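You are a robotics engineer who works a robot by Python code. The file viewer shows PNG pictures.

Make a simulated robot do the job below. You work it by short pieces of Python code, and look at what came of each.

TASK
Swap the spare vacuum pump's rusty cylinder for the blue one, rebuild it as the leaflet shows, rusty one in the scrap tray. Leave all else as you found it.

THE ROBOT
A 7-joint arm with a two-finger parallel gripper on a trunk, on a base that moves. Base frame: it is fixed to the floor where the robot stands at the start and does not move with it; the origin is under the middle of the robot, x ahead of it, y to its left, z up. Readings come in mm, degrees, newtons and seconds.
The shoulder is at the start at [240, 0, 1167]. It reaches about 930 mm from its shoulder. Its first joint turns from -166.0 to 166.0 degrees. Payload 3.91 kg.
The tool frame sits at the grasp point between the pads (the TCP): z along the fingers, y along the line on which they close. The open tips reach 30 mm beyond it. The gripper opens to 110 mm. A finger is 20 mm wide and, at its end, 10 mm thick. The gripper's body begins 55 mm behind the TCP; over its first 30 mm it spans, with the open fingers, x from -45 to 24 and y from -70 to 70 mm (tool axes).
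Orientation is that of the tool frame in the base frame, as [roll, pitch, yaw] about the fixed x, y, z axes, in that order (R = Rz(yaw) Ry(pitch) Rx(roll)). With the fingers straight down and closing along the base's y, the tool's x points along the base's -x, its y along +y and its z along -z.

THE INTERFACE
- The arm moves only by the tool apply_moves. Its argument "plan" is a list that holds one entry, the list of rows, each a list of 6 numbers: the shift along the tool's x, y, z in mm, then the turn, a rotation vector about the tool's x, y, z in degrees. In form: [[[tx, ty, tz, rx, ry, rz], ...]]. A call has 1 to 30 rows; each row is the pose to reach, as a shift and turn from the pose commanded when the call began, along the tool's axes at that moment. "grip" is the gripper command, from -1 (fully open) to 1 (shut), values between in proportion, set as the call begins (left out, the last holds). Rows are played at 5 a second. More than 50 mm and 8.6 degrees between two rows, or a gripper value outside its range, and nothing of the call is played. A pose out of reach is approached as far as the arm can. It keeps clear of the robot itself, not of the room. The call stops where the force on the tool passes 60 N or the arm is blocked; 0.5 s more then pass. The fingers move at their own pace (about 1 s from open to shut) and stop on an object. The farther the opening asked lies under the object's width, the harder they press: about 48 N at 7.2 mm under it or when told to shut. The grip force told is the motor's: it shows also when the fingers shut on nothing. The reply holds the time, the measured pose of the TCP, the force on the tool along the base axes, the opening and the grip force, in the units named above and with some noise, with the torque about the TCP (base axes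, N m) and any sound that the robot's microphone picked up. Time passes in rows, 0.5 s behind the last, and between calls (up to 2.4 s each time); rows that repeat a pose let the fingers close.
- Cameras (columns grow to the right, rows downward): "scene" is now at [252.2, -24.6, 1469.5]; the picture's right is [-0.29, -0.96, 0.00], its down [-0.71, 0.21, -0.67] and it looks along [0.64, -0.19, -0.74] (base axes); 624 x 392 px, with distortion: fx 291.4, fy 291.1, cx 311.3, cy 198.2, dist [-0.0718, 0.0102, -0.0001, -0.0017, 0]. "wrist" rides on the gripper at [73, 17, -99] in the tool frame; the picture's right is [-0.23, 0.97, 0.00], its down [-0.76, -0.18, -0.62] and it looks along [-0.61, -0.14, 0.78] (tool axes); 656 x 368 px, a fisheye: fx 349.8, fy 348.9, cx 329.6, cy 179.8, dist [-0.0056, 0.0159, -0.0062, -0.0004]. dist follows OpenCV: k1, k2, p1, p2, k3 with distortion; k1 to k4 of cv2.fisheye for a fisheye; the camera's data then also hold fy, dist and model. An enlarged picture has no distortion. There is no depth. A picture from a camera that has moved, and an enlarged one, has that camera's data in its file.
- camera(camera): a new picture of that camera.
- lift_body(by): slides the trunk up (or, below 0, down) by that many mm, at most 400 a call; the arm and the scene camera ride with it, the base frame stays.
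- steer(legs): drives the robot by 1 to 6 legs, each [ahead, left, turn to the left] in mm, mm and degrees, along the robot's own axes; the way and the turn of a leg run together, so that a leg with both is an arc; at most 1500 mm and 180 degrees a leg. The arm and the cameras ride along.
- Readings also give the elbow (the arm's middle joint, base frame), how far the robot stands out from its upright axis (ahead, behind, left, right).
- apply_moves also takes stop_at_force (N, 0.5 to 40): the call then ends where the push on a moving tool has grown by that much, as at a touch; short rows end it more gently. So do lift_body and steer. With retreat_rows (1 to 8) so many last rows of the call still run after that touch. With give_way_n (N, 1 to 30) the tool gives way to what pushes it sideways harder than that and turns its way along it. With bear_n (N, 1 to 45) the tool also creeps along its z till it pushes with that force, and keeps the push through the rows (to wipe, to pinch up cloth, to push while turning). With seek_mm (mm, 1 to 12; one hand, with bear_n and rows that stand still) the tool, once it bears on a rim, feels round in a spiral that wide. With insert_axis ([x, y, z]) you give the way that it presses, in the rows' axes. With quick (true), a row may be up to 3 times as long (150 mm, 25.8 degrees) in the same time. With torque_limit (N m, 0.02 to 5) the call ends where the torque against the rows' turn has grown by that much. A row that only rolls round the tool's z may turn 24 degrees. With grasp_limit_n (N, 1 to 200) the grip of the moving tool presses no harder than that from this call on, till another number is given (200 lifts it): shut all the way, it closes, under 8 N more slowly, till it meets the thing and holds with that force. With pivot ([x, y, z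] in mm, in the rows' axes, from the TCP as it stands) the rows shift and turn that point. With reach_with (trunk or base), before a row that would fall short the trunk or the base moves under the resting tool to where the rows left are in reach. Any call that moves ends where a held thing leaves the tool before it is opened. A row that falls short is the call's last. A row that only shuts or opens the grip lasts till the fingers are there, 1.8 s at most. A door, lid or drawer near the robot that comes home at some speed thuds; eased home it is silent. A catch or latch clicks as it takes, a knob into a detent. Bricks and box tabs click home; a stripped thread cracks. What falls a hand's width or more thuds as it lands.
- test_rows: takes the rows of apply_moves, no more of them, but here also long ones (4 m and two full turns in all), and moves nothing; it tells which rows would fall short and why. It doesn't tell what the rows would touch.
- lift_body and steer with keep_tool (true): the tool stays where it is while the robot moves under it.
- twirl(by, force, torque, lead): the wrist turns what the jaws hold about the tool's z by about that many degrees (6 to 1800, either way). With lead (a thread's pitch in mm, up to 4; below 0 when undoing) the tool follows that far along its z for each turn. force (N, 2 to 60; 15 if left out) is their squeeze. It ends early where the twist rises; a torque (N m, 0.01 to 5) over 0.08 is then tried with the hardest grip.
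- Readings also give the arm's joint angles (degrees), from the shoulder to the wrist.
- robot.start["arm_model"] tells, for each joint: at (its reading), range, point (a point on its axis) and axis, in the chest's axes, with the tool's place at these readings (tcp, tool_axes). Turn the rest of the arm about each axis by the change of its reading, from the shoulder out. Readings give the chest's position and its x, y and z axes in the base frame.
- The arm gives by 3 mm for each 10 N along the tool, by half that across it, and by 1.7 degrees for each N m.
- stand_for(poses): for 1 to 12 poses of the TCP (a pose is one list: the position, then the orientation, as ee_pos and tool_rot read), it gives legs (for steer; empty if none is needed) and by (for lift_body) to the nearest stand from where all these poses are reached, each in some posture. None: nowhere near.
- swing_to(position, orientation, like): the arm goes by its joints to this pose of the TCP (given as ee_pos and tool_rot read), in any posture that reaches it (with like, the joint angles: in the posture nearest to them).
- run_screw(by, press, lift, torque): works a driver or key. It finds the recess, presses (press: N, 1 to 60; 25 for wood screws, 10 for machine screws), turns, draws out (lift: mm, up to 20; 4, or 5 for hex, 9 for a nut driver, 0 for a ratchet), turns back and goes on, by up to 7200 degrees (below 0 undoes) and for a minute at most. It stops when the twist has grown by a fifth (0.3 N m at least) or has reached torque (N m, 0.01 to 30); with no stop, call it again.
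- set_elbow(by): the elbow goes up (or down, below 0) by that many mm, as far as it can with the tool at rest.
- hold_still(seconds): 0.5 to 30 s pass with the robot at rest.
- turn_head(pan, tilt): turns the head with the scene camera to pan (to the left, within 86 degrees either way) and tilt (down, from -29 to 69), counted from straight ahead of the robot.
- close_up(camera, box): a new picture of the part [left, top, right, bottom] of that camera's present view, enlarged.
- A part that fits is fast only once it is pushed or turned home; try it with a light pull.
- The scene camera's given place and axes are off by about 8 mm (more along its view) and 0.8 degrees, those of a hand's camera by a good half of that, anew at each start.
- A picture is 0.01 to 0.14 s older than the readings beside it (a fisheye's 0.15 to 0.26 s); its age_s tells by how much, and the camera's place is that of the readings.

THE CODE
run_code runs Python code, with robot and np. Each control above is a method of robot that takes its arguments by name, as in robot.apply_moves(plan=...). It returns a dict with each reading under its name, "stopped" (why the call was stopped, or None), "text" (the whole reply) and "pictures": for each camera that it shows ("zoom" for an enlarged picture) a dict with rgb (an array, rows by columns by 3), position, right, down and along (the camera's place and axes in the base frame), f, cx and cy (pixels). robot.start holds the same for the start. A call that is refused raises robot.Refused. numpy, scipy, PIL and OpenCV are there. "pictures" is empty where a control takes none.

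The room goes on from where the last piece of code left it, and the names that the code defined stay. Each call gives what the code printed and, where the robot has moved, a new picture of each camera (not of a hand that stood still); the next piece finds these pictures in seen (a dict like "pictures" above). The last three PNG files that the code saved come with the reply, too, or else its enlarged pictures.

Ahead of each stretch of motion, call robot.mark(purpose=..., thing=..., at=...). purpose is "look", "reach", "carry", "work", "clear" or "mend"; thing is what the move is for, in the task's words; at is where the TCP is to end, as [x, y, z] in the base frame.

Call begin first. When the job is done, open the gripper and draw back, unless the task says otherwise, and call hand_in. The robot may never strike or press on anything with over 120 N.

Request:
begin()

```text
The code runs in /workdir/runs/start0.
time: 0.0
ee_pos: [340.1, -404.3, 1206.9]
tool_rot: [180.0, 0.0, 180.0]
wrist_force: [0.3, -0.3, -0.6]
wrist_torque: [0.02, -0.03, 0.04]
opening: 109.9
finger_force: 0.1
joint angles: [15.8, 112.9, 68.1, 107.3, 61.0, 102.2, 49.2]
elbow: [545.7, -120.6, 1319.8]
trunk travel left (down, up): [-682.0, 0.0]
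robot x, y, heading: [1.6, -0.6, -0.1]
stands out: [620.0, 340.0, 340.0, 474.0]
chest position: [139.7, -0.6, 1166.9]
chest axes: [[1.0, 0.0, 0.0], [0.0, 1.0, 0.0], [0.0, 0.0, 1.0]]
head pan, tilt: [-16.7, 48.0]
at 0 s; pictures: scene, wrist
```

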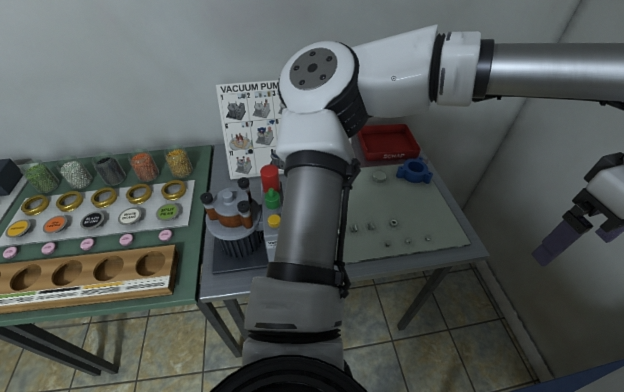

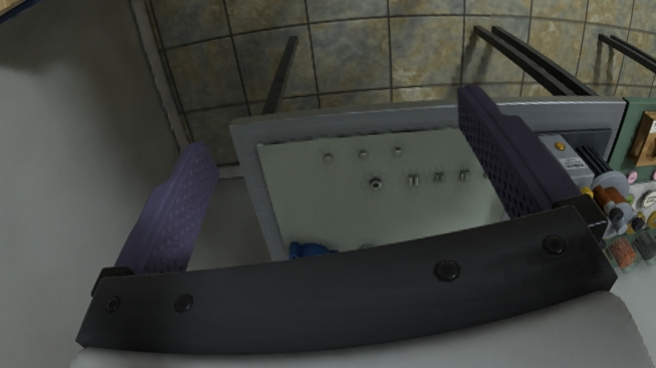

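```python
import numpy as np, cv2
from PIL import Image
print(robot.start.keys())
print(robot.start['arm_model'])
for k,v in robot.start['pictures'].items():
    print(k,{a:(b if a!='rgb' else b.shape) for a,b in v.items()})
r=robot.close_up(camera='scene',box=[205,70,305,190]); Image.fromarray(r['pictures']['zoom']['rgb']).save('a.png'); print({a:(b if a!='rgb' else b.shape) for a,b in r['pictures']['zoom'].items()})
r=robot.close_up(camera='scene',box=[190,160,310,280]); Image.fromarray(r['pictures']['zoom']['rgb']).save('b.png')
r=robot.close_up(camera='scene',box=[335,110,495,270]); Image.fromarray(r['pictures']['zoom']['rgb']).save('c.png')
```

```text
dict_keys(['stopped', 'text', 'time', 'ee_pos', 'tool_rot', 'wrist_force', 'wrist_torque', 'opening', 'finger_force', 'joint angles', 'elbow', 'trunk travel left (down, up)', 'robot x, y, heading', 'stands out', 'chest position', 'chest axes', 'head pan, tilt', 'pictures', 'arm_model'])
{'at': [15.8, 112.94, 68.14, 107.33, 60.98, 102.18, 49.21], 'range': [[-164.0, 164.0], [-66.0, 124.0], [-147.0, 147.0], [2.0, 147.0], [-164.0, 164.0], [-115.0, 115.0], [-172.0, 172.0]], 'point': [[100.0, 0.0, 100.0], [100.0, 0.0, 0.0], [195.7, -27.1, 42.1], [405.2, -120.4, 152.4], [357.3, -223.1, 193.5], [201.0, -404.2, 245.2], [201.0, -404.2, 175.2]], 'axis': [[0.0, 0.0, -1.0], [-0.2723, -0.9622, 0.0], [0.8861, -0.2507, 0.3898], [0.2468, -0.4568, -0.8547], [-0.6385, -0.7401, 0.2112], [0.7572, -0.6532, 0.0002], [0.0, -0.0002, -1.0]], 'slides': [False, False, False, False, False, False, False], 'tcp': [201.0, -404.3, 40.2], 'tool_axes': [[-1.0, -0.0002, 0.0], [-0.0002, 1.0, -0.0002], [0.0, -0.0002, -1.0]]}
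scene {'position': array([ 252.2,  -24.6, 1469.5]), 'right': array([-0.2865, -0.9581,  0.    ]), 'down': array([-0.7119,  0.2129, -0.6692]), 'along': array([ 0.6412, -0.1918, -0.7431]), 'f': 291.4, 'cx': 311.3, 'cy': 198.2, 'fy': 291.1, 'dist': array([-0.0718,  0.0102, -0.0001, -0.0017,  0.    ]), 'model': 'radial', 'age_s': 0.028, 'rgb': (392, 624, 3)}
wrist {'position': array([ 267.8, -388. , 1304.7]), 'right': array([ 0.2261,  0.9741, -0.    ]), 'down': array([ 0.7621, -0.1768,  0.6229]), 'along': array([ 0.6068, -0.1408, -0.7822]), 'f': 349.8, 'cx': 329.6, 'cy': 179.8, 'fy': 348.9, 'dist': array([-0.0056,  0.0159, -0.0062, -0.0004]), 'model': 'fisheye', 'age_s': 0.192, 'rgb': (368, 656, 3)}
{'position': array([ 252.2,  -24.6, 1469.5]), 'right': array([-0.2865, -0.9581,  0.    ]), 'down': array([-0.7119,  0.2129, -0.6692]), 'along': array([ 0.6412, -0.1918, -0.7431]), 'f': 920.5, 'cx': 493.2, 'cy': 414.3, 'age_s': 0.028, 'rgb': (388, 624, 3)}
at 0 s; pictures: a.png, b.png, c.png
```

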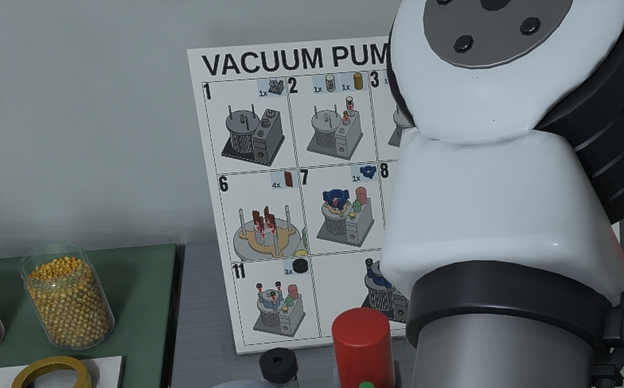

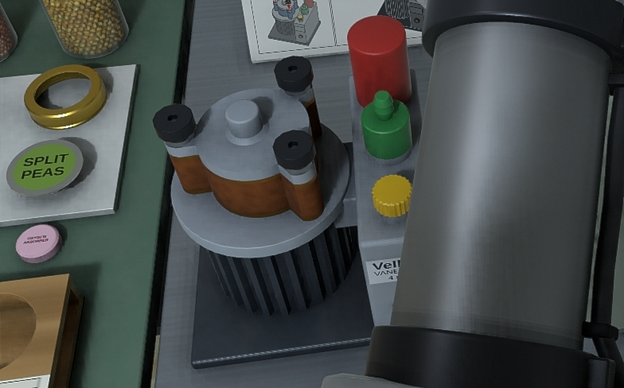

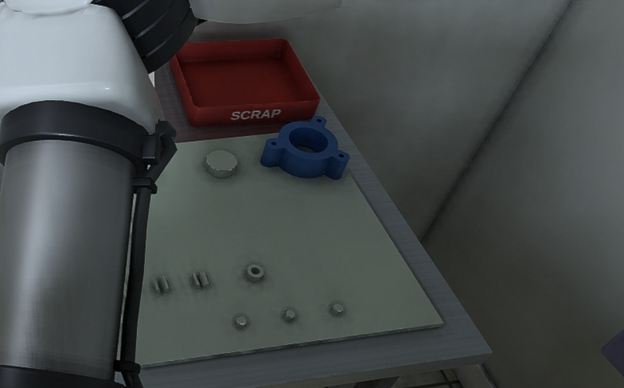

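```python
from scipy.spatial.transform import Rotation as Rot
def ray(p,u,v):
    f=p['f']; fy=p.get('fy',f)
    if 'dist' in p and p.get('dist') is not None:
        K=np.array([[f,0,p['cx']],[0,fy,p['cy']],[0,0,1.]])
        pt=np.array([[[u,v]]],float)
        if p.get('model')=='fisheye':
            x,y=cv2.fisheye.undistortPoints(pt,K,np.array(p['dist'],float))[0,0]
        else:
            x,y=cv2.undistortPointsIter(pt,K,np.array(p['dist'],float),None,None,(3,100,1e-9))[0,0]
    else:
        x=(u-p['cx'])/f; y=(v-p['cy'])/fy
    d=np.array(p['along'])+x*np.array(p['right'])+y*np.array(p['down'])
    return np.array(p['position'],float), d/np.linalg.norm(d)
def onz(p,u,v,z):
    o,d=ray(p,u,v); return o+d*(z-o[2])/d[2]
def tri(*obs):
    A=np.zeros((3,3));b=np.zeros(3);rs=[]
    for p,u,v in obs:
        o,d=ray(p,u,v);M=np.eye(3)-np.outer(d,d);A+=M;b+=M@o;rs.append((o,M))
    X=np.linalg.solve(A,b)
    return X,[round(float(np.linalg.norm(M@(X-o))),1) for o,M in rs]
def proj(p,X):
    X=np.atleast_2d(np.array(X,float))-np.array(p['position'])
    c=np.stack([X@np.array(p['right']),X@np.array(p['down']),X@np.array(p['along'])],1)
    f=p['f']; fy=p.get('fy',f)
    x=c[:,0]/c[:,2];y=c[:,1]/c[:,2]
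    if p.get('dist') is not None:
        k=p['dist']
        if p.get('model')=='fisheye':
            r=np.hypot(x,y)+1e-12;t=np.arctan(r);td=t*(1+k[0]*t**2+k[1]*t**4+k[2]*t**6+k[3]*t**8);x=x*td/r;y=y*td/r
        else:
            r2=x*x+y*y;s=1+k[0]*r2+k[1]*r2**2+k[4]*r2**3
            x,y=x*s+2*k[2]*x*y+k[3]*(r2+2*x*x),y*s+k[2]*(r2+2*y*y)+2*k[3]*x*y
    return np.stack([p['cx']+f*x,p['cy']+fy*y],1)
np.set_printoptions(precision=1,suppress=True)
S0=robot.start['pictures']['scene'];W0=robot.start['pictures']['wrist']
print(tri((S0,393,222),(W0,376,183)))
print(tri((S0,428,238),(W0,328,156)))
print(tri((S0,389,244),(W0,398,150)))
print(tri((S0,489,256),(W0,230,124)))
print(tri((S0,274,220),(W0,560,146)))
def zoom(cam,box,name=None):
    r=robot.close_up(camera=cam,box=[int(b) for b in box]);p=r['pictures']['zoom']
    if name: Image.fromarray(p['rgb']).save(name)
    return p
zoom('wrist',[280,110,500,230],'a.png');zoom('wrist',[520,110,656,270],'b.png');
```

```text
(array([ 671.3, -394.6,  811.1]), [4.7, 4.7])
(array([ 596.8, -466.8,  805. ]), [5.6, 5.6])
(array([ 605.1, -347.3,  815.1]), [4.7, 4.7])
(array([ 508.3, -624.4,  773.1]), [7.2, 7.2])
(array([658.1, -60.7, 889.1]), [40.1, 40.1])
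at 0 s; pictures: a.png, b.png
```

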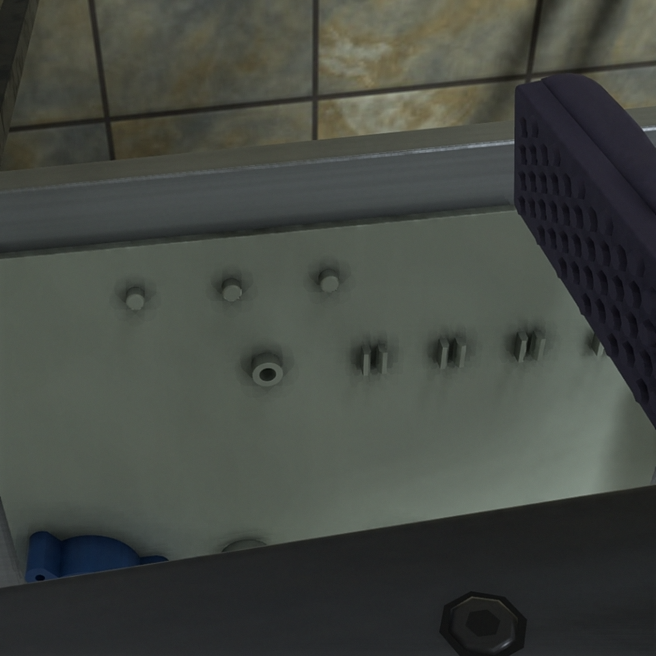

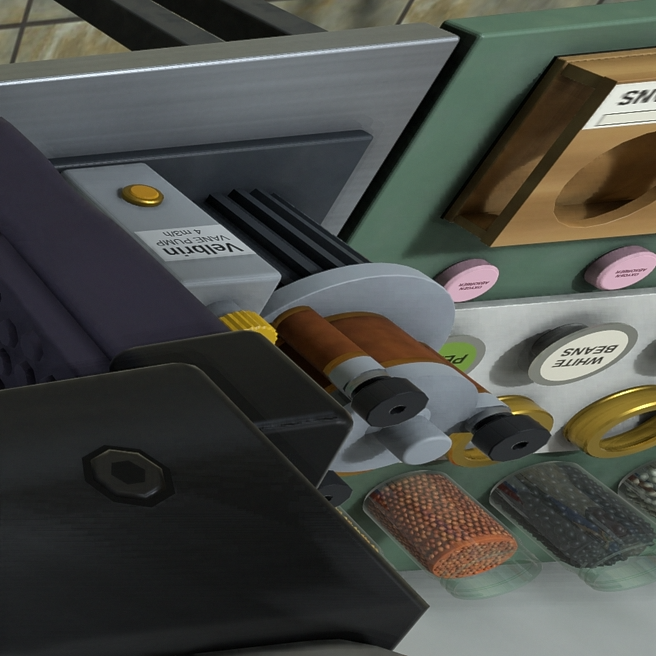

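```python
AM=robot.start['arm_model']
def fk(q,chest=(139.7,-0.6,1166.9),cR=np.eye(3)):
    T=np.eye(4);pts=[]
    for i in range(7):
        a=np.array(AM['axis'][i]);a=a/np.linalg.norm(a);p=np.array(AM['point'][i])
        pts.append((T@np.r_[p,1])[:3])
        R=Rot.from_rotvec(a*np.radians(q[i]-AM['at'][i])).as_matrix()
        M=np.eye(4);M[:3,:3]=R;M[:3,3]=p-R@p
        T=T@M
    tcp=(T@np.r_[AM['tcp'],1])[:3];R=T[:3,:3]@np.array(AM['tool_axes']).T
    c=np.array(chest)
    return c+cR@tcp,cR@R,[c+cR@p for p in pts]
def show(r):
    print({k:r[k] for k in ['stopped','time','ee_pos','tool_rot','wrist_force','wrist_torque','opening','finger_force','joint angles','elbow'] if k in r})
robot.mark(purpose='look',thing='leaflet',at=[340,-404,1207])
r=robot.set_elbow(by=-220);print(r['text'])
```

```text
time: 0.9
ee_pos: [340.2, -404.7, 1206.9]
tool_rot: [-179.9, -0.1, 180.0]
wrist_force: [0.8, 0.4, -0.3]
wrist_torque: [-0.04, 0.01, -0.02]
opening: 109.9
finger_force: 0.0
joint angles: [22.2, 100.4, 59.6, 107.3, 69.3, 114.8, 43.0]
elbow: [553.1, -161.0, 1249.1]
out of reach, approached as far as the arm can: row 1
trunk travel left (down, up): [-682.0, 0.0]
robot x, y, heading: [1.6, -0.6, -0.1]
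stands out: [622.0, 340.0, 340.0, 475.0]
chest position: [139.8, -0.8, 1166.5]
chest axes: [[1.0, 0.0, -0.0001], [0.0, 1.0, 0.0002], [0.0001, -0.0002, 1.0]]
head pan, tilt: [-16.7, 48.0]
at 1 s; pictures: scene, wrist
```

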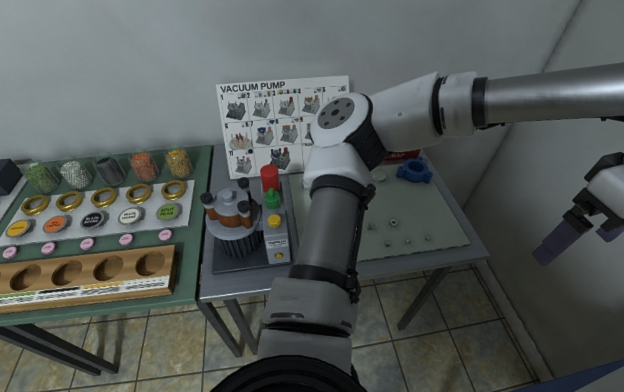

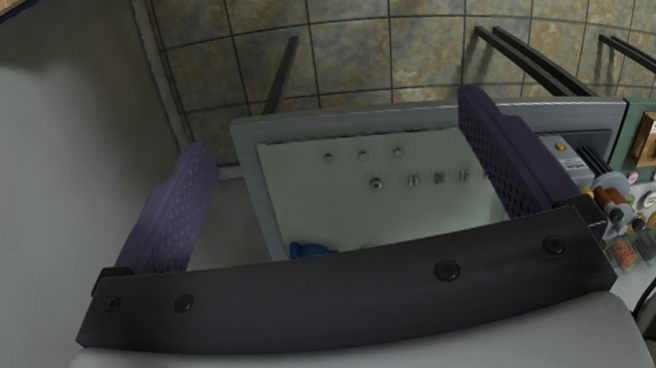

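```python
S1=seen['scene']
zoom('scene',[215,85,295,135],'a.png');zoom('scene',[272,80,352,130],'b.png');zoom('scene',[222,118,322,180],'c.png');
```

```text
at 1 s; pictures: a.png, b.png, c.png
```

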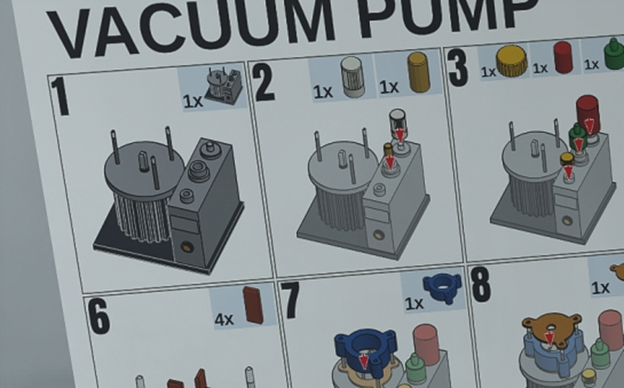

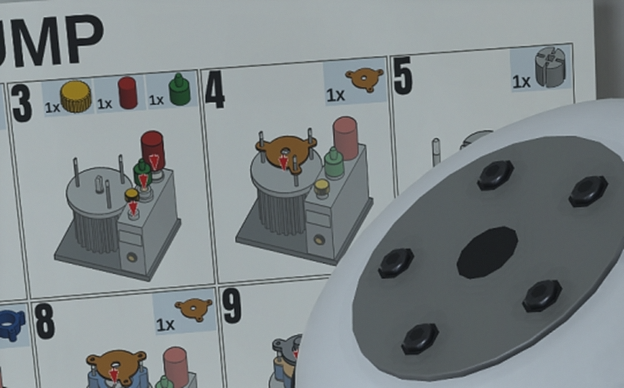

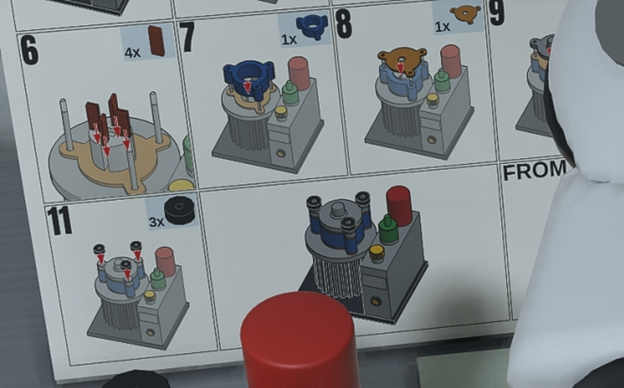

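```python
Zs=zoom('scene',[195,170,295,233],'a.png');Zw=zoom('wrist',[570,160,650,240],'b.png');Zs2=zoom('scene',[195,205,305,275],'c.png')
```

```text
at 1 s; pictures: a.png, b.png, c.png
```

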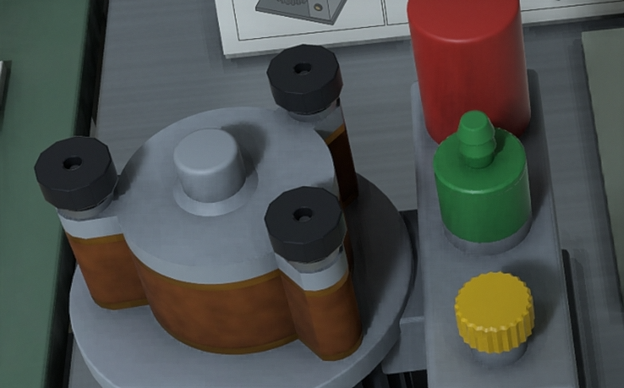

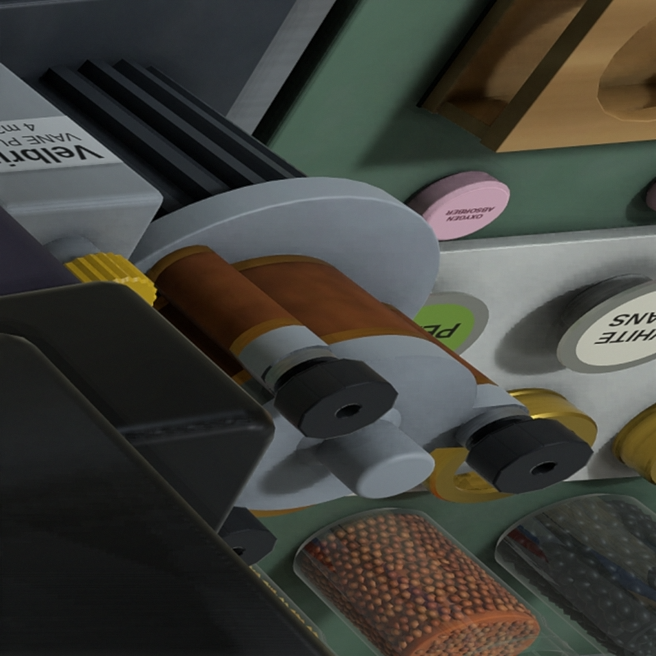

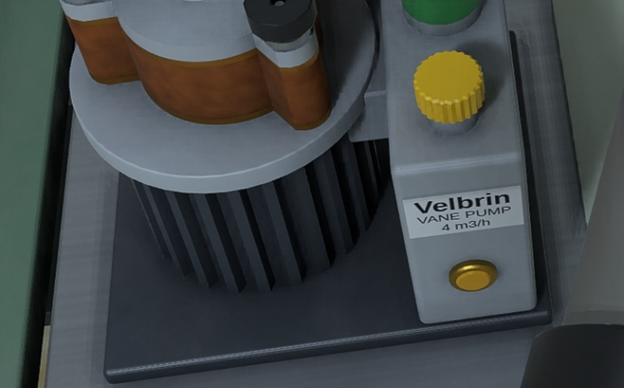

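```python
A,e=tri((Zs,304,214),(Zw,348,411));print('near',A,e)
B,e=tri((Zs,72,163),(Zw,543,468));print('left',B,e)
C,e=tri((Zs,303,68),(Zw,238,551));print('far',C,e)
K,e=tri((Zs,206,152),(Zw,395,474));print('knob',K,e)
print(tri((Zs2,470,279),(W0,560,146)))
for z in (960,980,1000):
    P=[onz(Zs,*uv,z) for uv in [(304,214),(72,163),(303,68)]];print(z,P,[np.linalg.norm(P[i]-P[i-1]) for i in range(3)],np.mean(P,0), 'dia',np.linalg.norm(onz(Zs,265,214,z)-onz(Zs,343,209,z)))
for nm,uv in dict(tFL=(199,297),tFR=(489,256),tBL=(213,146),plateFL=(213,271),plateFR=(291,262)).items(): print(nm,onz(S1,*uv,800))
```

```text
near [ 682.4   -2.5 1002.3] [3.0, 3.0]
left [ 728.9   73.5 1002.7] [2.4, 2.4]
far [ 752.7  -12.1 1004.1] [2.9, 2.9]
knob [ 722.1   27.3 1001.7] [2.8, 2.8]
(array([629. , -53.9, 855.8]), [3.7, 3.7])
960 [array([717. ,   0.3, 960. ]), array([768.9,  82.9, 960. ]), array([795.7, -10. , 960. ])] [np.float64(79.42520729263882), np.float64(97.5510796536228), np.float64(96.69622741013582)] [760.5  24.4 960. ] dia 29.217030800494573
980 [array([698.7,  -0.7, 980. ]), array([748.6,  78.7, 980. ]), array([774.4, -10.6, 980. ])] [np.float64(76.30498701007602), np.float64(93.71878424393431), np.float64(92.89751488174709)] [740.6  22.5 980. ] dia 28.069239372464942
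1000 [array([ 680.5,   -1.7, 1000. ]), array([ 728.3,   74.4, 1000. ]), array([ 753. ,  -11.2, 1000. ])] [np.float64(73.18476672751311), np.float64(89.88648883424565), np.float64(89.09880235335832)] [ 720.6   20.5 1000. ] dia 26.92144794443531
tFL [600.9 152.  800. ]
tFR [ 491.2 -596.3  800. ]
tBL [1185.5   78.3  800. ]
plateFL [662.1 113.8 800. ]
plateFR [631.5 -83.3 800. ]
at 1 s; pictures: none, as the robot has not moved
```

```python
for nm,uv,z in [('blue',(414,167),845),('tray c',(388,145),805),('trayFL',(367,155),835),('trayFR',(420,149),835),('trayBL',(359,127),835),('trayBR',(406,123),835),('boss',(379,176),815),('ring',(393,222),815),('p1',(389,244),812),('p2',(408,241),812),('p3',(428,238),812),('v4',(371,225),812),('v3',(355,228),812),('matFR',(470,244),803),('matBL',(290,175),803),('leafBL',(230,179),800),('red',(269,170),1010),('green',(272,192),980),('yellow',(274,219),945)]:
    print(nm,onz(S0,*uv,z))
o,d=ray(S1,216,83);print([o+d*t for t in (800,850,900,950)])
poses=[[682,-2,1015,180,0,180],[729,74,1015,180,0,180],[605,-347,835,180,0,180],[830,-560,850,180,0,180],[960,-520,880,180,0,180]]
print(robot.stand_for(poses=poses))
zoom('scene',[280,100,360,180],'a.png');zoom('scene',[350,110,450,190],'b.png');
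```

```text
blue [ 826.  -542.9  845. ]
tray c [ 998.7 -545.1  805. ]
trayFL [ 935.  -426.7  835. ]
trayFR [ 913.2 -621.   835. ]
trayBL [1096.2 -465.9  835. ]
trayBR [1071.4 -654.2  835. ]
boss [ 847.1 -433.3  815. ]
ring [ 663.5 -389.4  815. ]
p1 [ 601.6 -346.4  812. ]
p2 [ 595.  -400.5  812. ]
p3 [ 587.2 -458.6  812. ]
v4 [ 674.  -326.3  812. ]
v3 [ 677.4 -279.   812. ]
matFR [ 538.9 -567.5  803. ]
matBL [ 946.9 -158.6  803. ]
leafBL [988.7  35.4 800. ]
red [ 761.7  -74.2 1010. ]
green [719.  -69.6 980. ]
yellow [668.  -60.3 945. ]
[array([ 977.9,    4.3, 1133.3]), array([1023.3,    6.1, 1112.3]), array([1068.6,    8. , 1091.3]), array([1113.9,    9.8, 1070.3])]
{'stopped': None, 'text': 'legs: [[300.0, -75.0, 0.0]]\nby: -200.0', 'legs': [[300.0, -75.0, 0.0]], 'by': -200.0, 'pictures': {}}
at 1 s; pictures: scene, wrist, a.png, b.png
```

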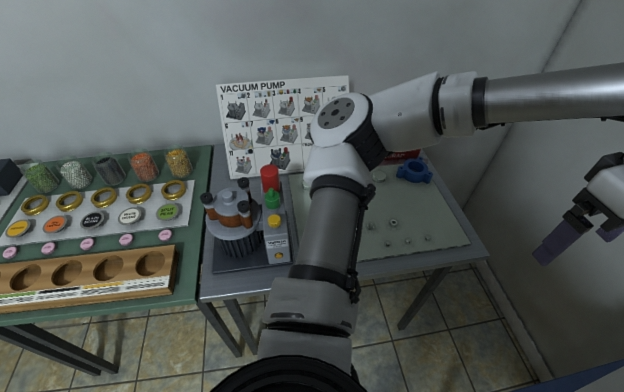

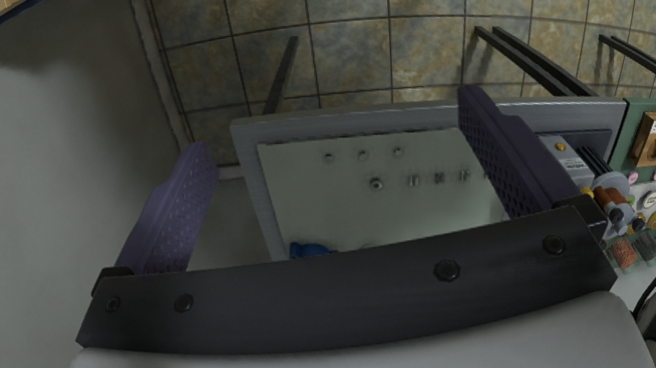

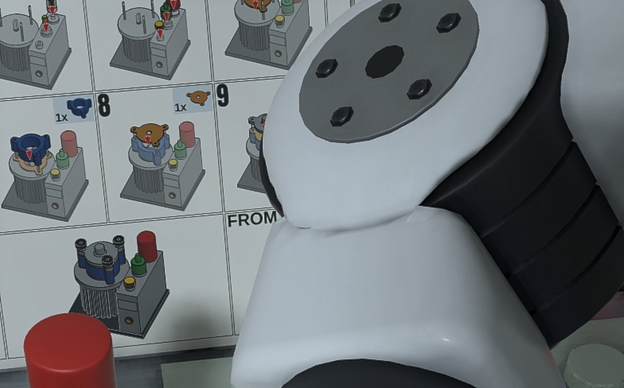

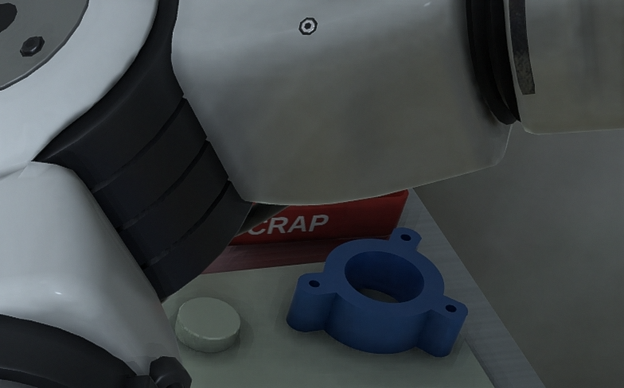

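```python
for uv in [(466,270),(500,325),(535,380),(400,327),(239,355),(113,372)]: print(uv,onz(S1,*uv,0))
for z in (0,500,750,900):
    print(z,[onz(S1,*uv,z) for uv in [(520,391),(623,360)]],[onz(W0,*uv,z) for uv in [(0,30),(55,0)]])
zoom('scene',[424,262,624,392],'a.png');zoom('wrist',[0,0,200,200],'b.png');
```

```text
(466, 270) [  741.9 -1088.1     0. ]
(500, 325) [  422.  -1069.3     0. ]
(535, 380) [  159.5 -1061.7     0. ]
(400, 327) [ 575. -578.    0.]
(239, 355) [675.8 198.5   0. ]
(113, 372) [752.9 770.7  -0. ]
0 [array([ 147.7, -963.4,    0. ]), array([   73.6, -1551.7,     0. ])] [array([  -16.6, -1999.3,     0. ]), array([   39.3, -1555.4,     0. ])]
500 [array([ 183.3, -644. ,  500. ]), array([  134.5, -1032. ,   500. ])] [array([   92.4, -1381.8,   500. ]), array([  126.9, -1108. ,   500. ])]
750 [array([ 201.1, -484.2,  750. ]), array([ 164.9, -772.2,  750. ])] [array([  146.9, -1073.1,   750. ]), array([ 170.7, -884.3,  750. ])]
900 [array([ 211.8, -388.4,  900. ]), array([ 183.1, -616.3,  900. ])] [array([ 179.6, -887.8,  900. ]), array([ 196.9, -750.1,  900. ])]
at 1 s; pictures: a.png, b.png
```

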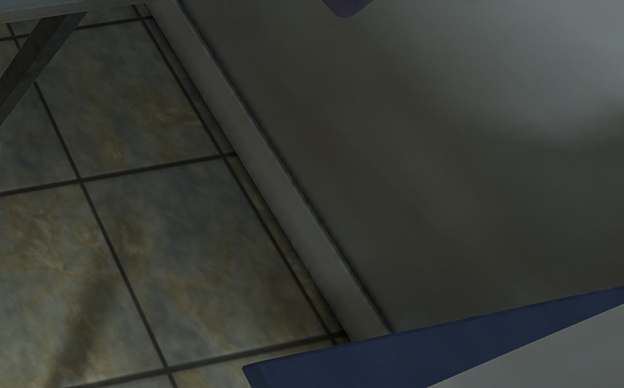

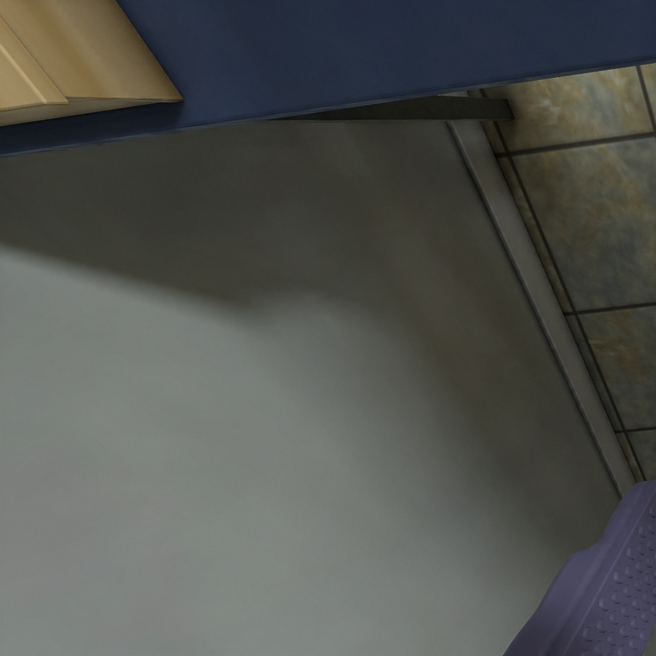

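```python
robot.mark(purpose='look',thing='room for the base',at=[340,-404,1207])
r=robot.turn_head(pan=-60,tilt=69);print(r['text'])
```

```text
time: 2.4
ee_pos: [340.1, -404.3, 1206.9]
tool_rot: [180.0, 0.0, 180.0]
wrist_force: [0.1, -0.2, -0.8]
wrist_torque: [-0.03, 0.0, 0.01]
opening: 109.9
finger_force: 0.1
joint angles: [22.2, 100.5, 59.7, 107.3, 69.3, 114.8, 43.1]
elbow: [552.9, -160.3, 1250.6]
trunk travel left (down, up): [-682.0, 0.0]
robot x, y, heading: [1.6, -0.6, -0.1]
stands out: [622.0, 340.0, 340.0, 474.0]
chest position: [139.7, -0.6, 1166.5]
chest axes: [[1.0, 0.0, 0.0], [0.0, 1.0, 0.0], [0.0, 0.0, 1.0]]
head pan, tilt: [-59.9, 68.7]
at 2 s; pictures: scene, wrist
```

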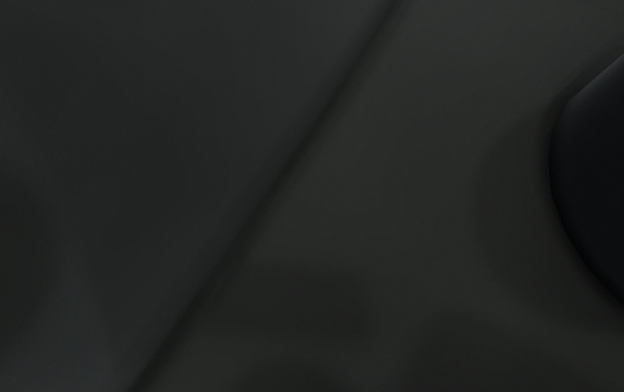

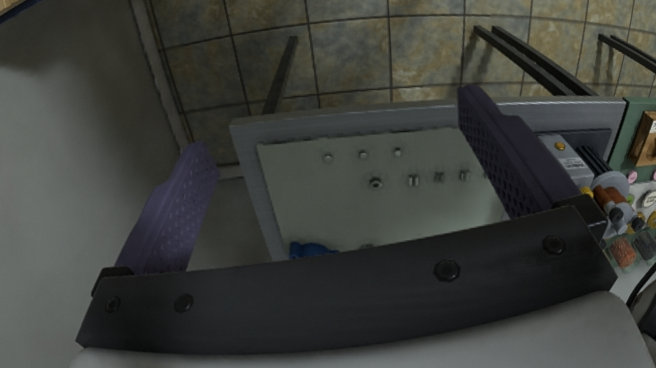

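```python
print({a:b for a,b in seen['scene'].items() if a!='rgb'})
r=robot.turn_head(pan=-45,tilt=50)
p=robot.camera(camera='scene')['pictures']['scene'];print({a:b for a,b in p.items() if a!='rgb'})
```

```text
{'position': array([ 200. ,  -51.7, 1442.5]), 'right': array([-0.9, -0.5,  0. ]), 'down': array([-0.5,  0.8, -0.4]), 'along': array([ 0.2, -0.3, -0.9]), 'f': 291.4, 'cx': 311.3, 'cy': 198.2, 'fy': 291.1, 'dist': array([-0.1,  0. , -0. , -0. ,  0. ]), 'model': 'radial', 'age_s': 0.027}
{'position': array([ 229.1,  -59.2, 1465.9]), 'right': array([-0.7, -0.7,  0. ]), 'down': array([-0.5,  0.5, -0.6]), 'along': array([ 0.5, -0.5, -0.8]), 'f': 291.4, 'cx': 311.3, 'cy': 198.2, 'fy': 291.1, 'dist': array([-0.1,  0. , -0. , -0. ,  0. ]), 'model': 'radial', 'age_s': 0.046}
at 4 s; pictures: scene, wrist
```

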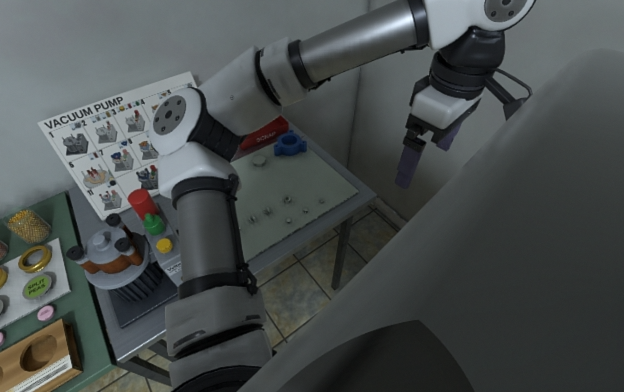

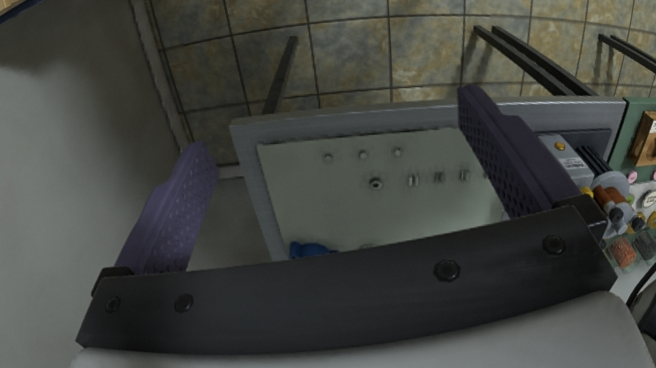

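```python
for z in (740,800,860): print(z,onz(S1,502,380,z))
robot.mark(purpose='reach',thing='vacuum pump',at=[352,-552,1207])
r=robot.steer(legs=[[210,0,-24]]);print(r['text'])
```

```text
740 [ 232.6 -465.9  740. ]
800 [ 234.2 -429.6  800. ]
860 [ 235.8 -393.3  860. ]
time: 5.6
ee_pos: [353.7, -551.6, 1207.1]
tool_rot: [179.9, 0.0, 155.9]
wrist_force: [0.7, -0.2, 0.1]
wrist_torque: [0.01, 0.0, -0.01]
opening: 109.9
finger_force: 0.1
joint angles: [22.2, 100.5, 59.7, 107.3, 69.3, 114.8, 43.1]
elbow: [643.6, -416.5, 1250.3]
trunk travel left (down, up): [-682.0, 0.0]
robot x, y, heading: [204.7, -47.5, -24.1]
stands out: [622.0, 340.0, 340.0, 474.0]
chest position: [336.0, -101.1, 1168.0]
chest axes: [[0.9127, -0.4086, -0.0005], [0.4086, 0.9127, 0.0001], [0.0004, -0.0003, 1.0]]
head pan, tilt: [-45.1, 50.1]
at 6 s; pictures: scene, wrist
```

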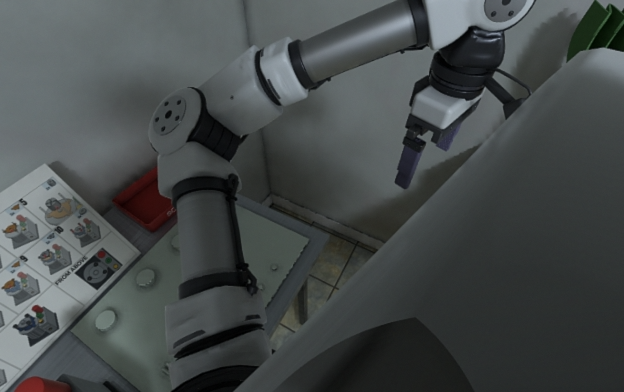

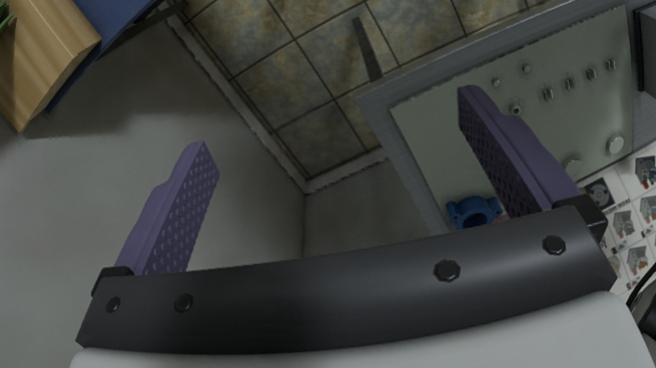

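```python
W1=seen['wrist'];S2a=seen['scene']
robot.mark(purpose='look',thing='leaflet',at=[354,-552,1207])
r=robot.turn_head(pan=22,tilt=55)
S2=robot.camera(camera='scene')['pictures']['scene'];print({a:b for a,b in S2.items() if a!='rgb'})
```

```text
{'position': array([ 440.3, -116.5, 1459. ]), 'right': array([-0., -1.,  0.]), 'down': array([-0.8,  0. , -0.6]), 'along': array([ 0.6, -0. , -0.8]), 'f': 291.4, 'cx': 311.3, 'cy': 198.2, 'fy': 291.1, 'dist': array([-0.1,  0. , -0. , -0. ,  0. ]), 'model': 'radial', 'age_s': 0.028}
at 7 s; pictures: scene, wrist
```

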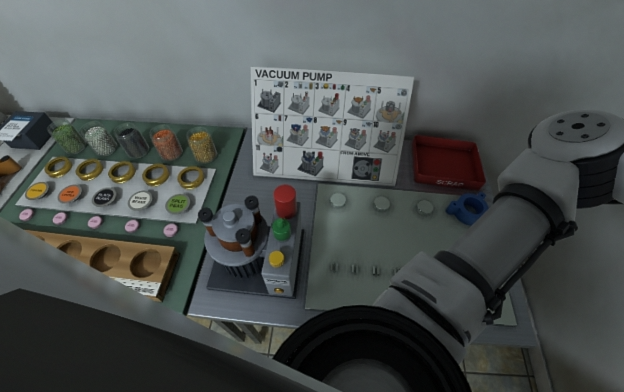

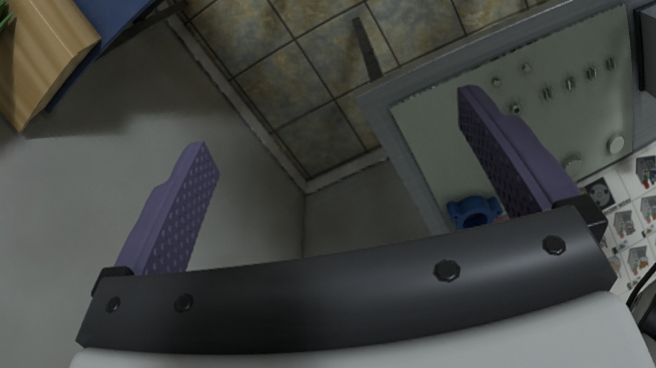

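```python
zoom('scene',[330,80,420,135],'a.png');zoom('scene',[330,115,410,165],'b.png');zoom('scene',[335,145,400,187],'c.png');
```

```text
at 7 s; pictures: a.png, b.png, c.png
```

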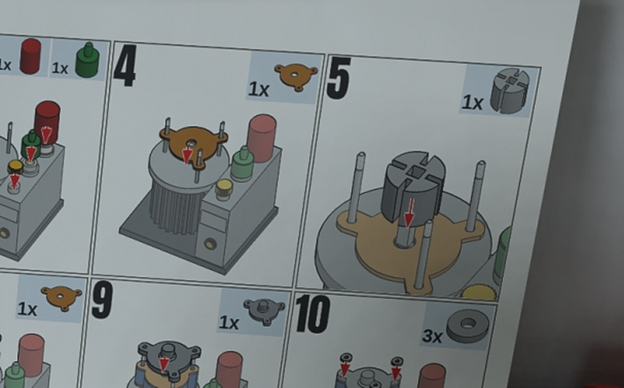

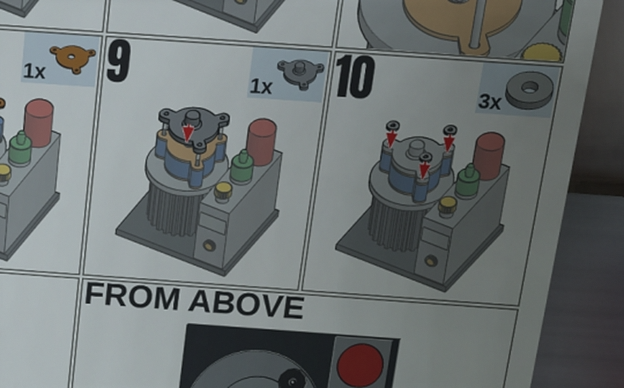

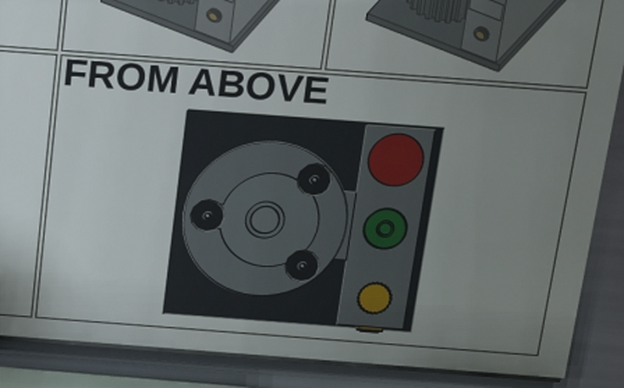

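```python
Z2p=zoom('scene',[190,185,294,265],'a.png');Z2m=zoom('scene',[305,180,445,285],'b.png');Z2b=zoom('scene',[405,130,505,230],'c.png');
```

```text
at 7 s; pictures: a.png, b.png, c.png
```

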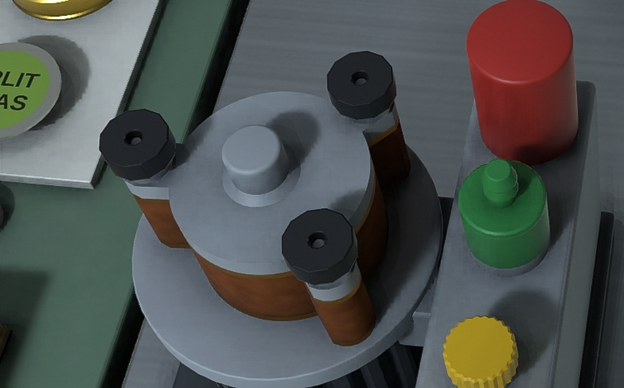

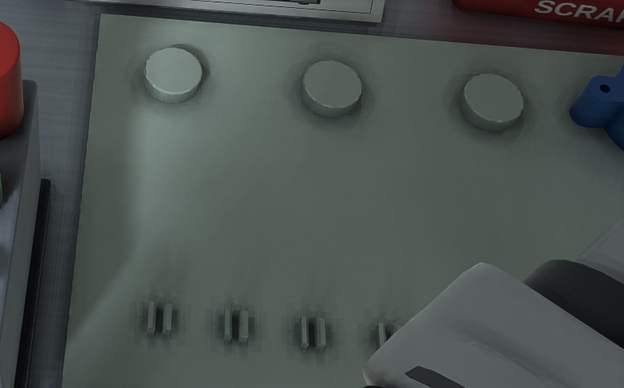

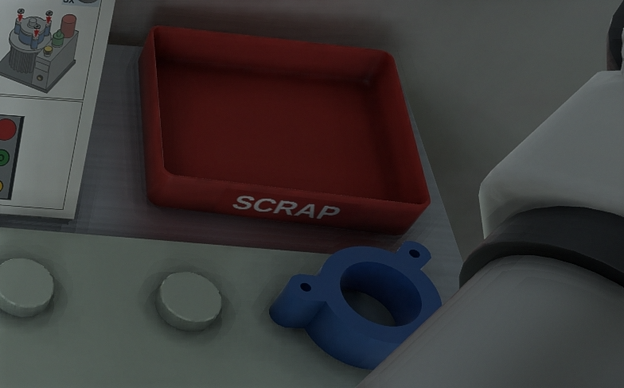

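```python
from scipy.interpolate import CubicSpline, PchipInterpolator
def Rof(rpy): return Rot.from_euler('xyz',rpy,degrees=True).as_matrix()
def Ry_(psi,tilt=(0,0)): 
    return Rot.from_rotvec(np.radians([tilt[0],tilt[1],0])).as_matrix()@Rof([180,0,psi])
ST={}
def upd(r,cmd=None):
    ST['r']=r;ST['p']=np.array(r['ee_pos'],float);ST['R']=Rof(r['tool_rot'])
    if cmd is None: ST['cp']=ST['p'].copy();ST['cR']=ST['R'].copy()
    else: ST['cp'],ST['cR']=np.array(cmd[0],float),cmd[1]
    y=np.degrees(np.arctan2(ST['cR'][1,0],ST['cR'][0,0]))
    old=ST.get('psi',y);ST['psi']=y+360*round((old-y)/360)
def G(w): return float(np.clip(1-w/55.,-1,1))
def torows(poses):
    p0,R0=ST['cp'],ST['cR']
    return [[*map(float,R0.T@(np.array(p)-p0)),*map(float,np.degrees(Rot.from_matrix(R0.T@R).as_rotvec()))] for p,R in poses]
def path(wps,v=45.,w=8.0,nmin=2,ease=True):
    # wps: list of (x,y,z,psi); smooth path from the commanded pose
    P=np.array([[*ST['cp'],ST['psi']]]+[list(q) for q in wps],float)
    d=np.maximum(np.linalg.norm(np.diff(P[:,:3],axis=0),axis=1)/v,np.abs(np.diff(P[:,3]))/w)+1e-6
    s=np.r_[0,np.cumsum(d)];f=PchipInterpolator(s,P)
    ss=np.linspace(0,s[-1],600);Q=f(ss)
    c=np.r_[0,np.cumsum(np.maximum(np.linalg.norm(np.diff(Q[:,:3],axis=0),axis=1)/v,np.abs(np.diff(Q[:,3]))/w))]+ss*1e-9
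    L=c[-1];n=max(nmin,int(np.ceil(L+(2.0 if ease else 0))))
    wt=np.ones(n)
    if ease and n>=4: wt[0]=.35;wt[1]=.75;wt[-2]=.65;wt[-1]=.25
    t=np.cumsum(wt)/wt.sum()*L
    return [(q[:3],Ry_(q[3])) for q in f(np.interp(t,c,ss))],P[-1,3]
def brief(r):
    s=f"t{r['time']} pos{r['ee_pos']} rot{r['tool_rot']} F{r['wrist_force']} T{r['wrist_torque']} op{r['opening']} ff{r['finger_force']} q{r['joint angles']} el{r['elbow']}"
    known=('time','ee_pos','tool_rot','wrist_force','wrist_torque','opening','finger_force','joint angles','elbow','trunk travel','robot x','stands out','chest ','head pan')
    ex=[l for l in r['text'].split('\n') if not l.startswith(known)]
    print(s,'| STOP:' if r['stopped'] else '',r['stopped'] or '',ex or '')
def go(wps,open_=None,v=45.,w=8.0,nmin=2,hold=0,ease=True,quiet=False,**kw):
    poses,psi=path(wps,v,w,nmin,ease);poses+=[poses[-1]]*hold
    while poses:
        part,poses=poses[:30],poses[30:]
        if open_ is not None: kw['grip']=G(open_)
        r=robot.apply_moves(plan=[torows(part)],**kw)
        if r['stopped'] or 'out of reach' in r['text']: upd(r);break
        ST['psi']=psi if not poses else ST['psi']
        upd(r,part[-1])
    if not quiet: brief(r)
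    return r
def test(wps,**k):
    poses,_=path(wps,**k);print(len(poses),robot.test_rows(plan=[torows(poses[:30])])['text'])
upd(r)
print(ST['cp'],ST['psi'])
for nm,o in dict(A=[(Zs,304,214),(Zw,348,411),(Z2p,318,240)],B=[(Zs,72,163),(Zw,543,468),(Z2p,134,139)],C=[(Zs,303,68),(Zw,238,551),(Z2p,360,78)],K=[(Zs,206,152),(Zw,395,474),(Z2p,251,148)]).items():
    print(nm,tri(*o),tri(o[0],o[2]))
test([(540,-510,1190,170),(690,-300,1150,195),(700,-100,1120,210),(683,-3,1095,215)])
```

```text
[ 353.6 -551.5 1207.4] 155.9
A (array([ 683.9,   -3. , 1001.7]), [3.9, 2.4, 2.2]) (array([694.2,  -0.6, 985.2]), [0.3, 0.3])
B (array([ 730.3,   72.7, 1002.3]), [3.4, 2.0, 2.6]) (array([742. ,  77.2, 986.5]), [0.1, 0.1])
C (array([ 754.3,  -12.8, 1003.7]), [3.9, 2.2, 2.4]) (array([768.6, -10.6, 985.6]), [0.2, 0.2])
K (array([ 724.5,   27.1, 1000.8]), [4.0, 2.1, 2.7]) (array([737.8,  30.5, 982.7]), [0.6, 0.6])
20 every row is in reach
at 7 s; pictures: scene, wrist
```

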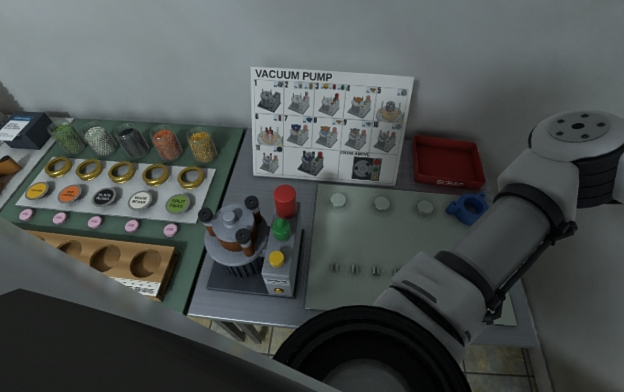

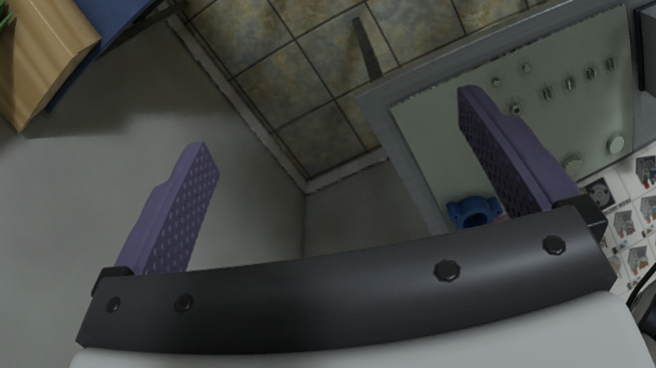

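```python
robot.mark(purpose='reach',thing='near thumb nut',at=[686,-2,1095])
r=go([(540,-510,1190,170),(690,-300,1150,195),(703,-100,1120,210),(686,-2,1095,215)],open_=48)
```

```text
t11.8 pos[684.0, -2.8, 1093.8] rot[-179.8, -0.4, -145.1] F[0.2, -0.4, -1.2] T[0.02, -0.01, 0.03] op47.7 ff0.1 q[-116.7, 84.0, 61.9, 138.3, 71.8, 112.8, 97.0] el[440.6, 220.0, 1149.8]   ["joints allow a turn about the tool's z of: [70.0, 0.0]"]
at 12 s; pictures: scene, wrist
```

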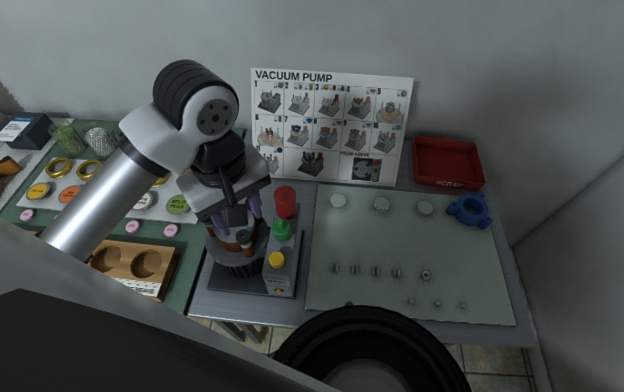

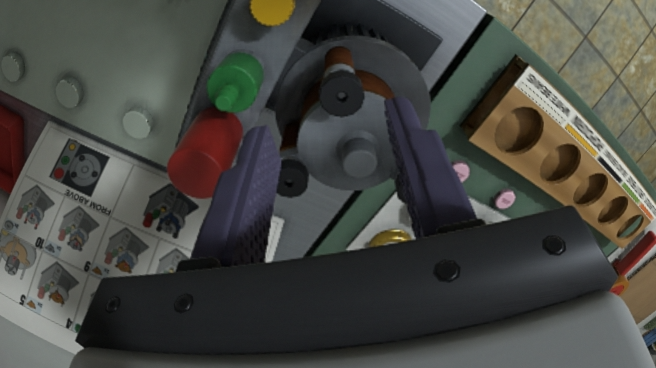

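```python
r=robot.camera(camera='wrist');print(r.keys(),r['text']);W3=r['pictures']['wrist']
np.set_printoptions(precision=3,suppress=True)
print({a:b for a,b in W3.items() if a!='rgb'});print({a:b for a,b in seen['wrist'].items() if a!='rgb'})
np.set_printoptions(precision=2,suppress=True)
Z3=zoom('wrist',[255,40,425,210],'a.png');print({a:b for a,b in Z3.items() if a!='rgb'},Z3['rgb'].shape)
Z3b=zoom('scene',[418,178,522,243],'b.png');Z3m=zoom('scene',[385,255,489,320],'c.png')
S3=seen['scene']
```

```text
dict_keys(['stopped', 'text', 'taken', 'pictures']) taken
{'position': array([ 615.5,  -30.3, 1193.2]), 'right': array([-0.37 ,  0.929, -0.004]), 'down': array([0.729, 0.293, 0.619]), 'along': array([ 0.576,  0.227, -0.786]), 'f': 349.8, 'cx': 329.6, 'cy': 179.8, 'fy': 348.9, 'dist': array([-0.006,  0.016, -0.006, -0.   ]), 'model': 'fisheye', 'age_s': 0.214}
{'position': array([ 615.5,  -30.3, 1193.2]), 'right': array([-0.37 ,  0.929, -0.004]), 'down': array([0.729, 0.293, 0.619]), 'along': array([ 0.576,  0.227, -0.786]), 'f': 349.8, 'cx': 329.6, 'cy': 179.8, 'fy': 348.9, 'dist': array([-0.006,  0.016, -0.006, -0.   ]), 'model': 'fisheye', 'age_s': 0.214}
{'position': array([ 615.5,  -30.3, 1193.2]), 'right': array([-0.37,  0.93, -0.  ]), 'down': array([0.73, 0.29, 0.62]), 'along': array([ 0.58,  0.23, -0.79]), 'f': 1247.5, 'cx': 285.7, 'cy': 544.1, 'age_s': 0.214} (656, 656, 3)
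at 12 s; pictures: a.png, b.png, c.png
```

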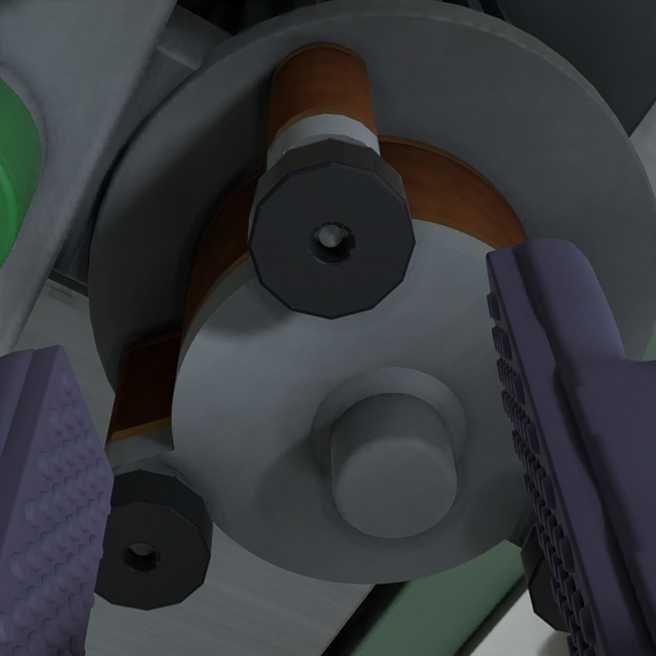

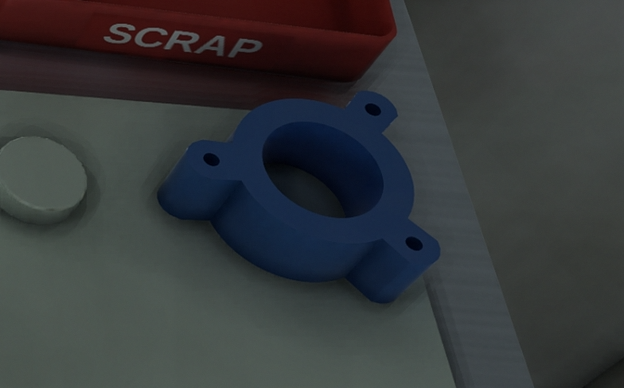

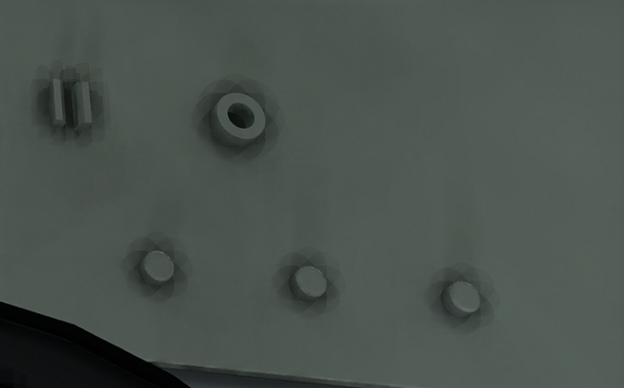

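```python
def camR(p): return np.array([p['right'],p['down'],p['along']],float).T
for p,rr in [(W0,robot.start)]:
    R=Rof(rr['tool_rot']);print(R.T@(p['position']-np.array(rr['ee_pos'])));print(np.round(R.T@camR(p),4).tolist())
R=ST['R'];print(R.T@(W3['position']-ST['p']));print(np.round(R.T@camR(W3),4).tolist())
print(ST['cR'].T@(W3['position']-ST['cp']));print(np.round(ST['cR'].T@camR(W3),4).tolist())
Zf1=zoom('wrist',[235,110,295,170],'a.png');Zf2=zoom('wrist',[370,80,430,140],'b.png');Zh=zoom('scene',[190,185,294,250],'c.png')
for Z,s in ((Zf1,-1),(Zf2,1)):
    print(proj(Z,[ST['p']+ST['R']@np.array([x,s*y,30]) for x in (10,-10) for y in (23.9,33.9)]))
```

```text
[ 72.3  16.3 -97.8]
[[-0.2261, -0.7621, -0.6068], [0.9741, -0.1768, -0.1408], [0.0, -0.6229, 0.7822]]
[ 72.61  16.29 -98.95]
[[-0.2276, -0.7611, -0.6075], [0.9737, -0.1786, -0.1411], [-0.0011, -0.6236, 0.7819]]
[ 73.98  17.26 -98.2 ]
[[-0.2292, -0.7651, -0.6017], [0.9733, -0.1777, -0.1448], [0.0039, -0.6189, 0.7856]]
[[369.27 183.71]
 [210.09 217.84]
 [473.23 455.08]
 [325.35 484.16]]
[[195.52 233.42]
 [374.21 195.11]
 [238.84 530.99]
 [403.33 498.64]]
at 12 s; pictures: a.png, b.png, c.png
```

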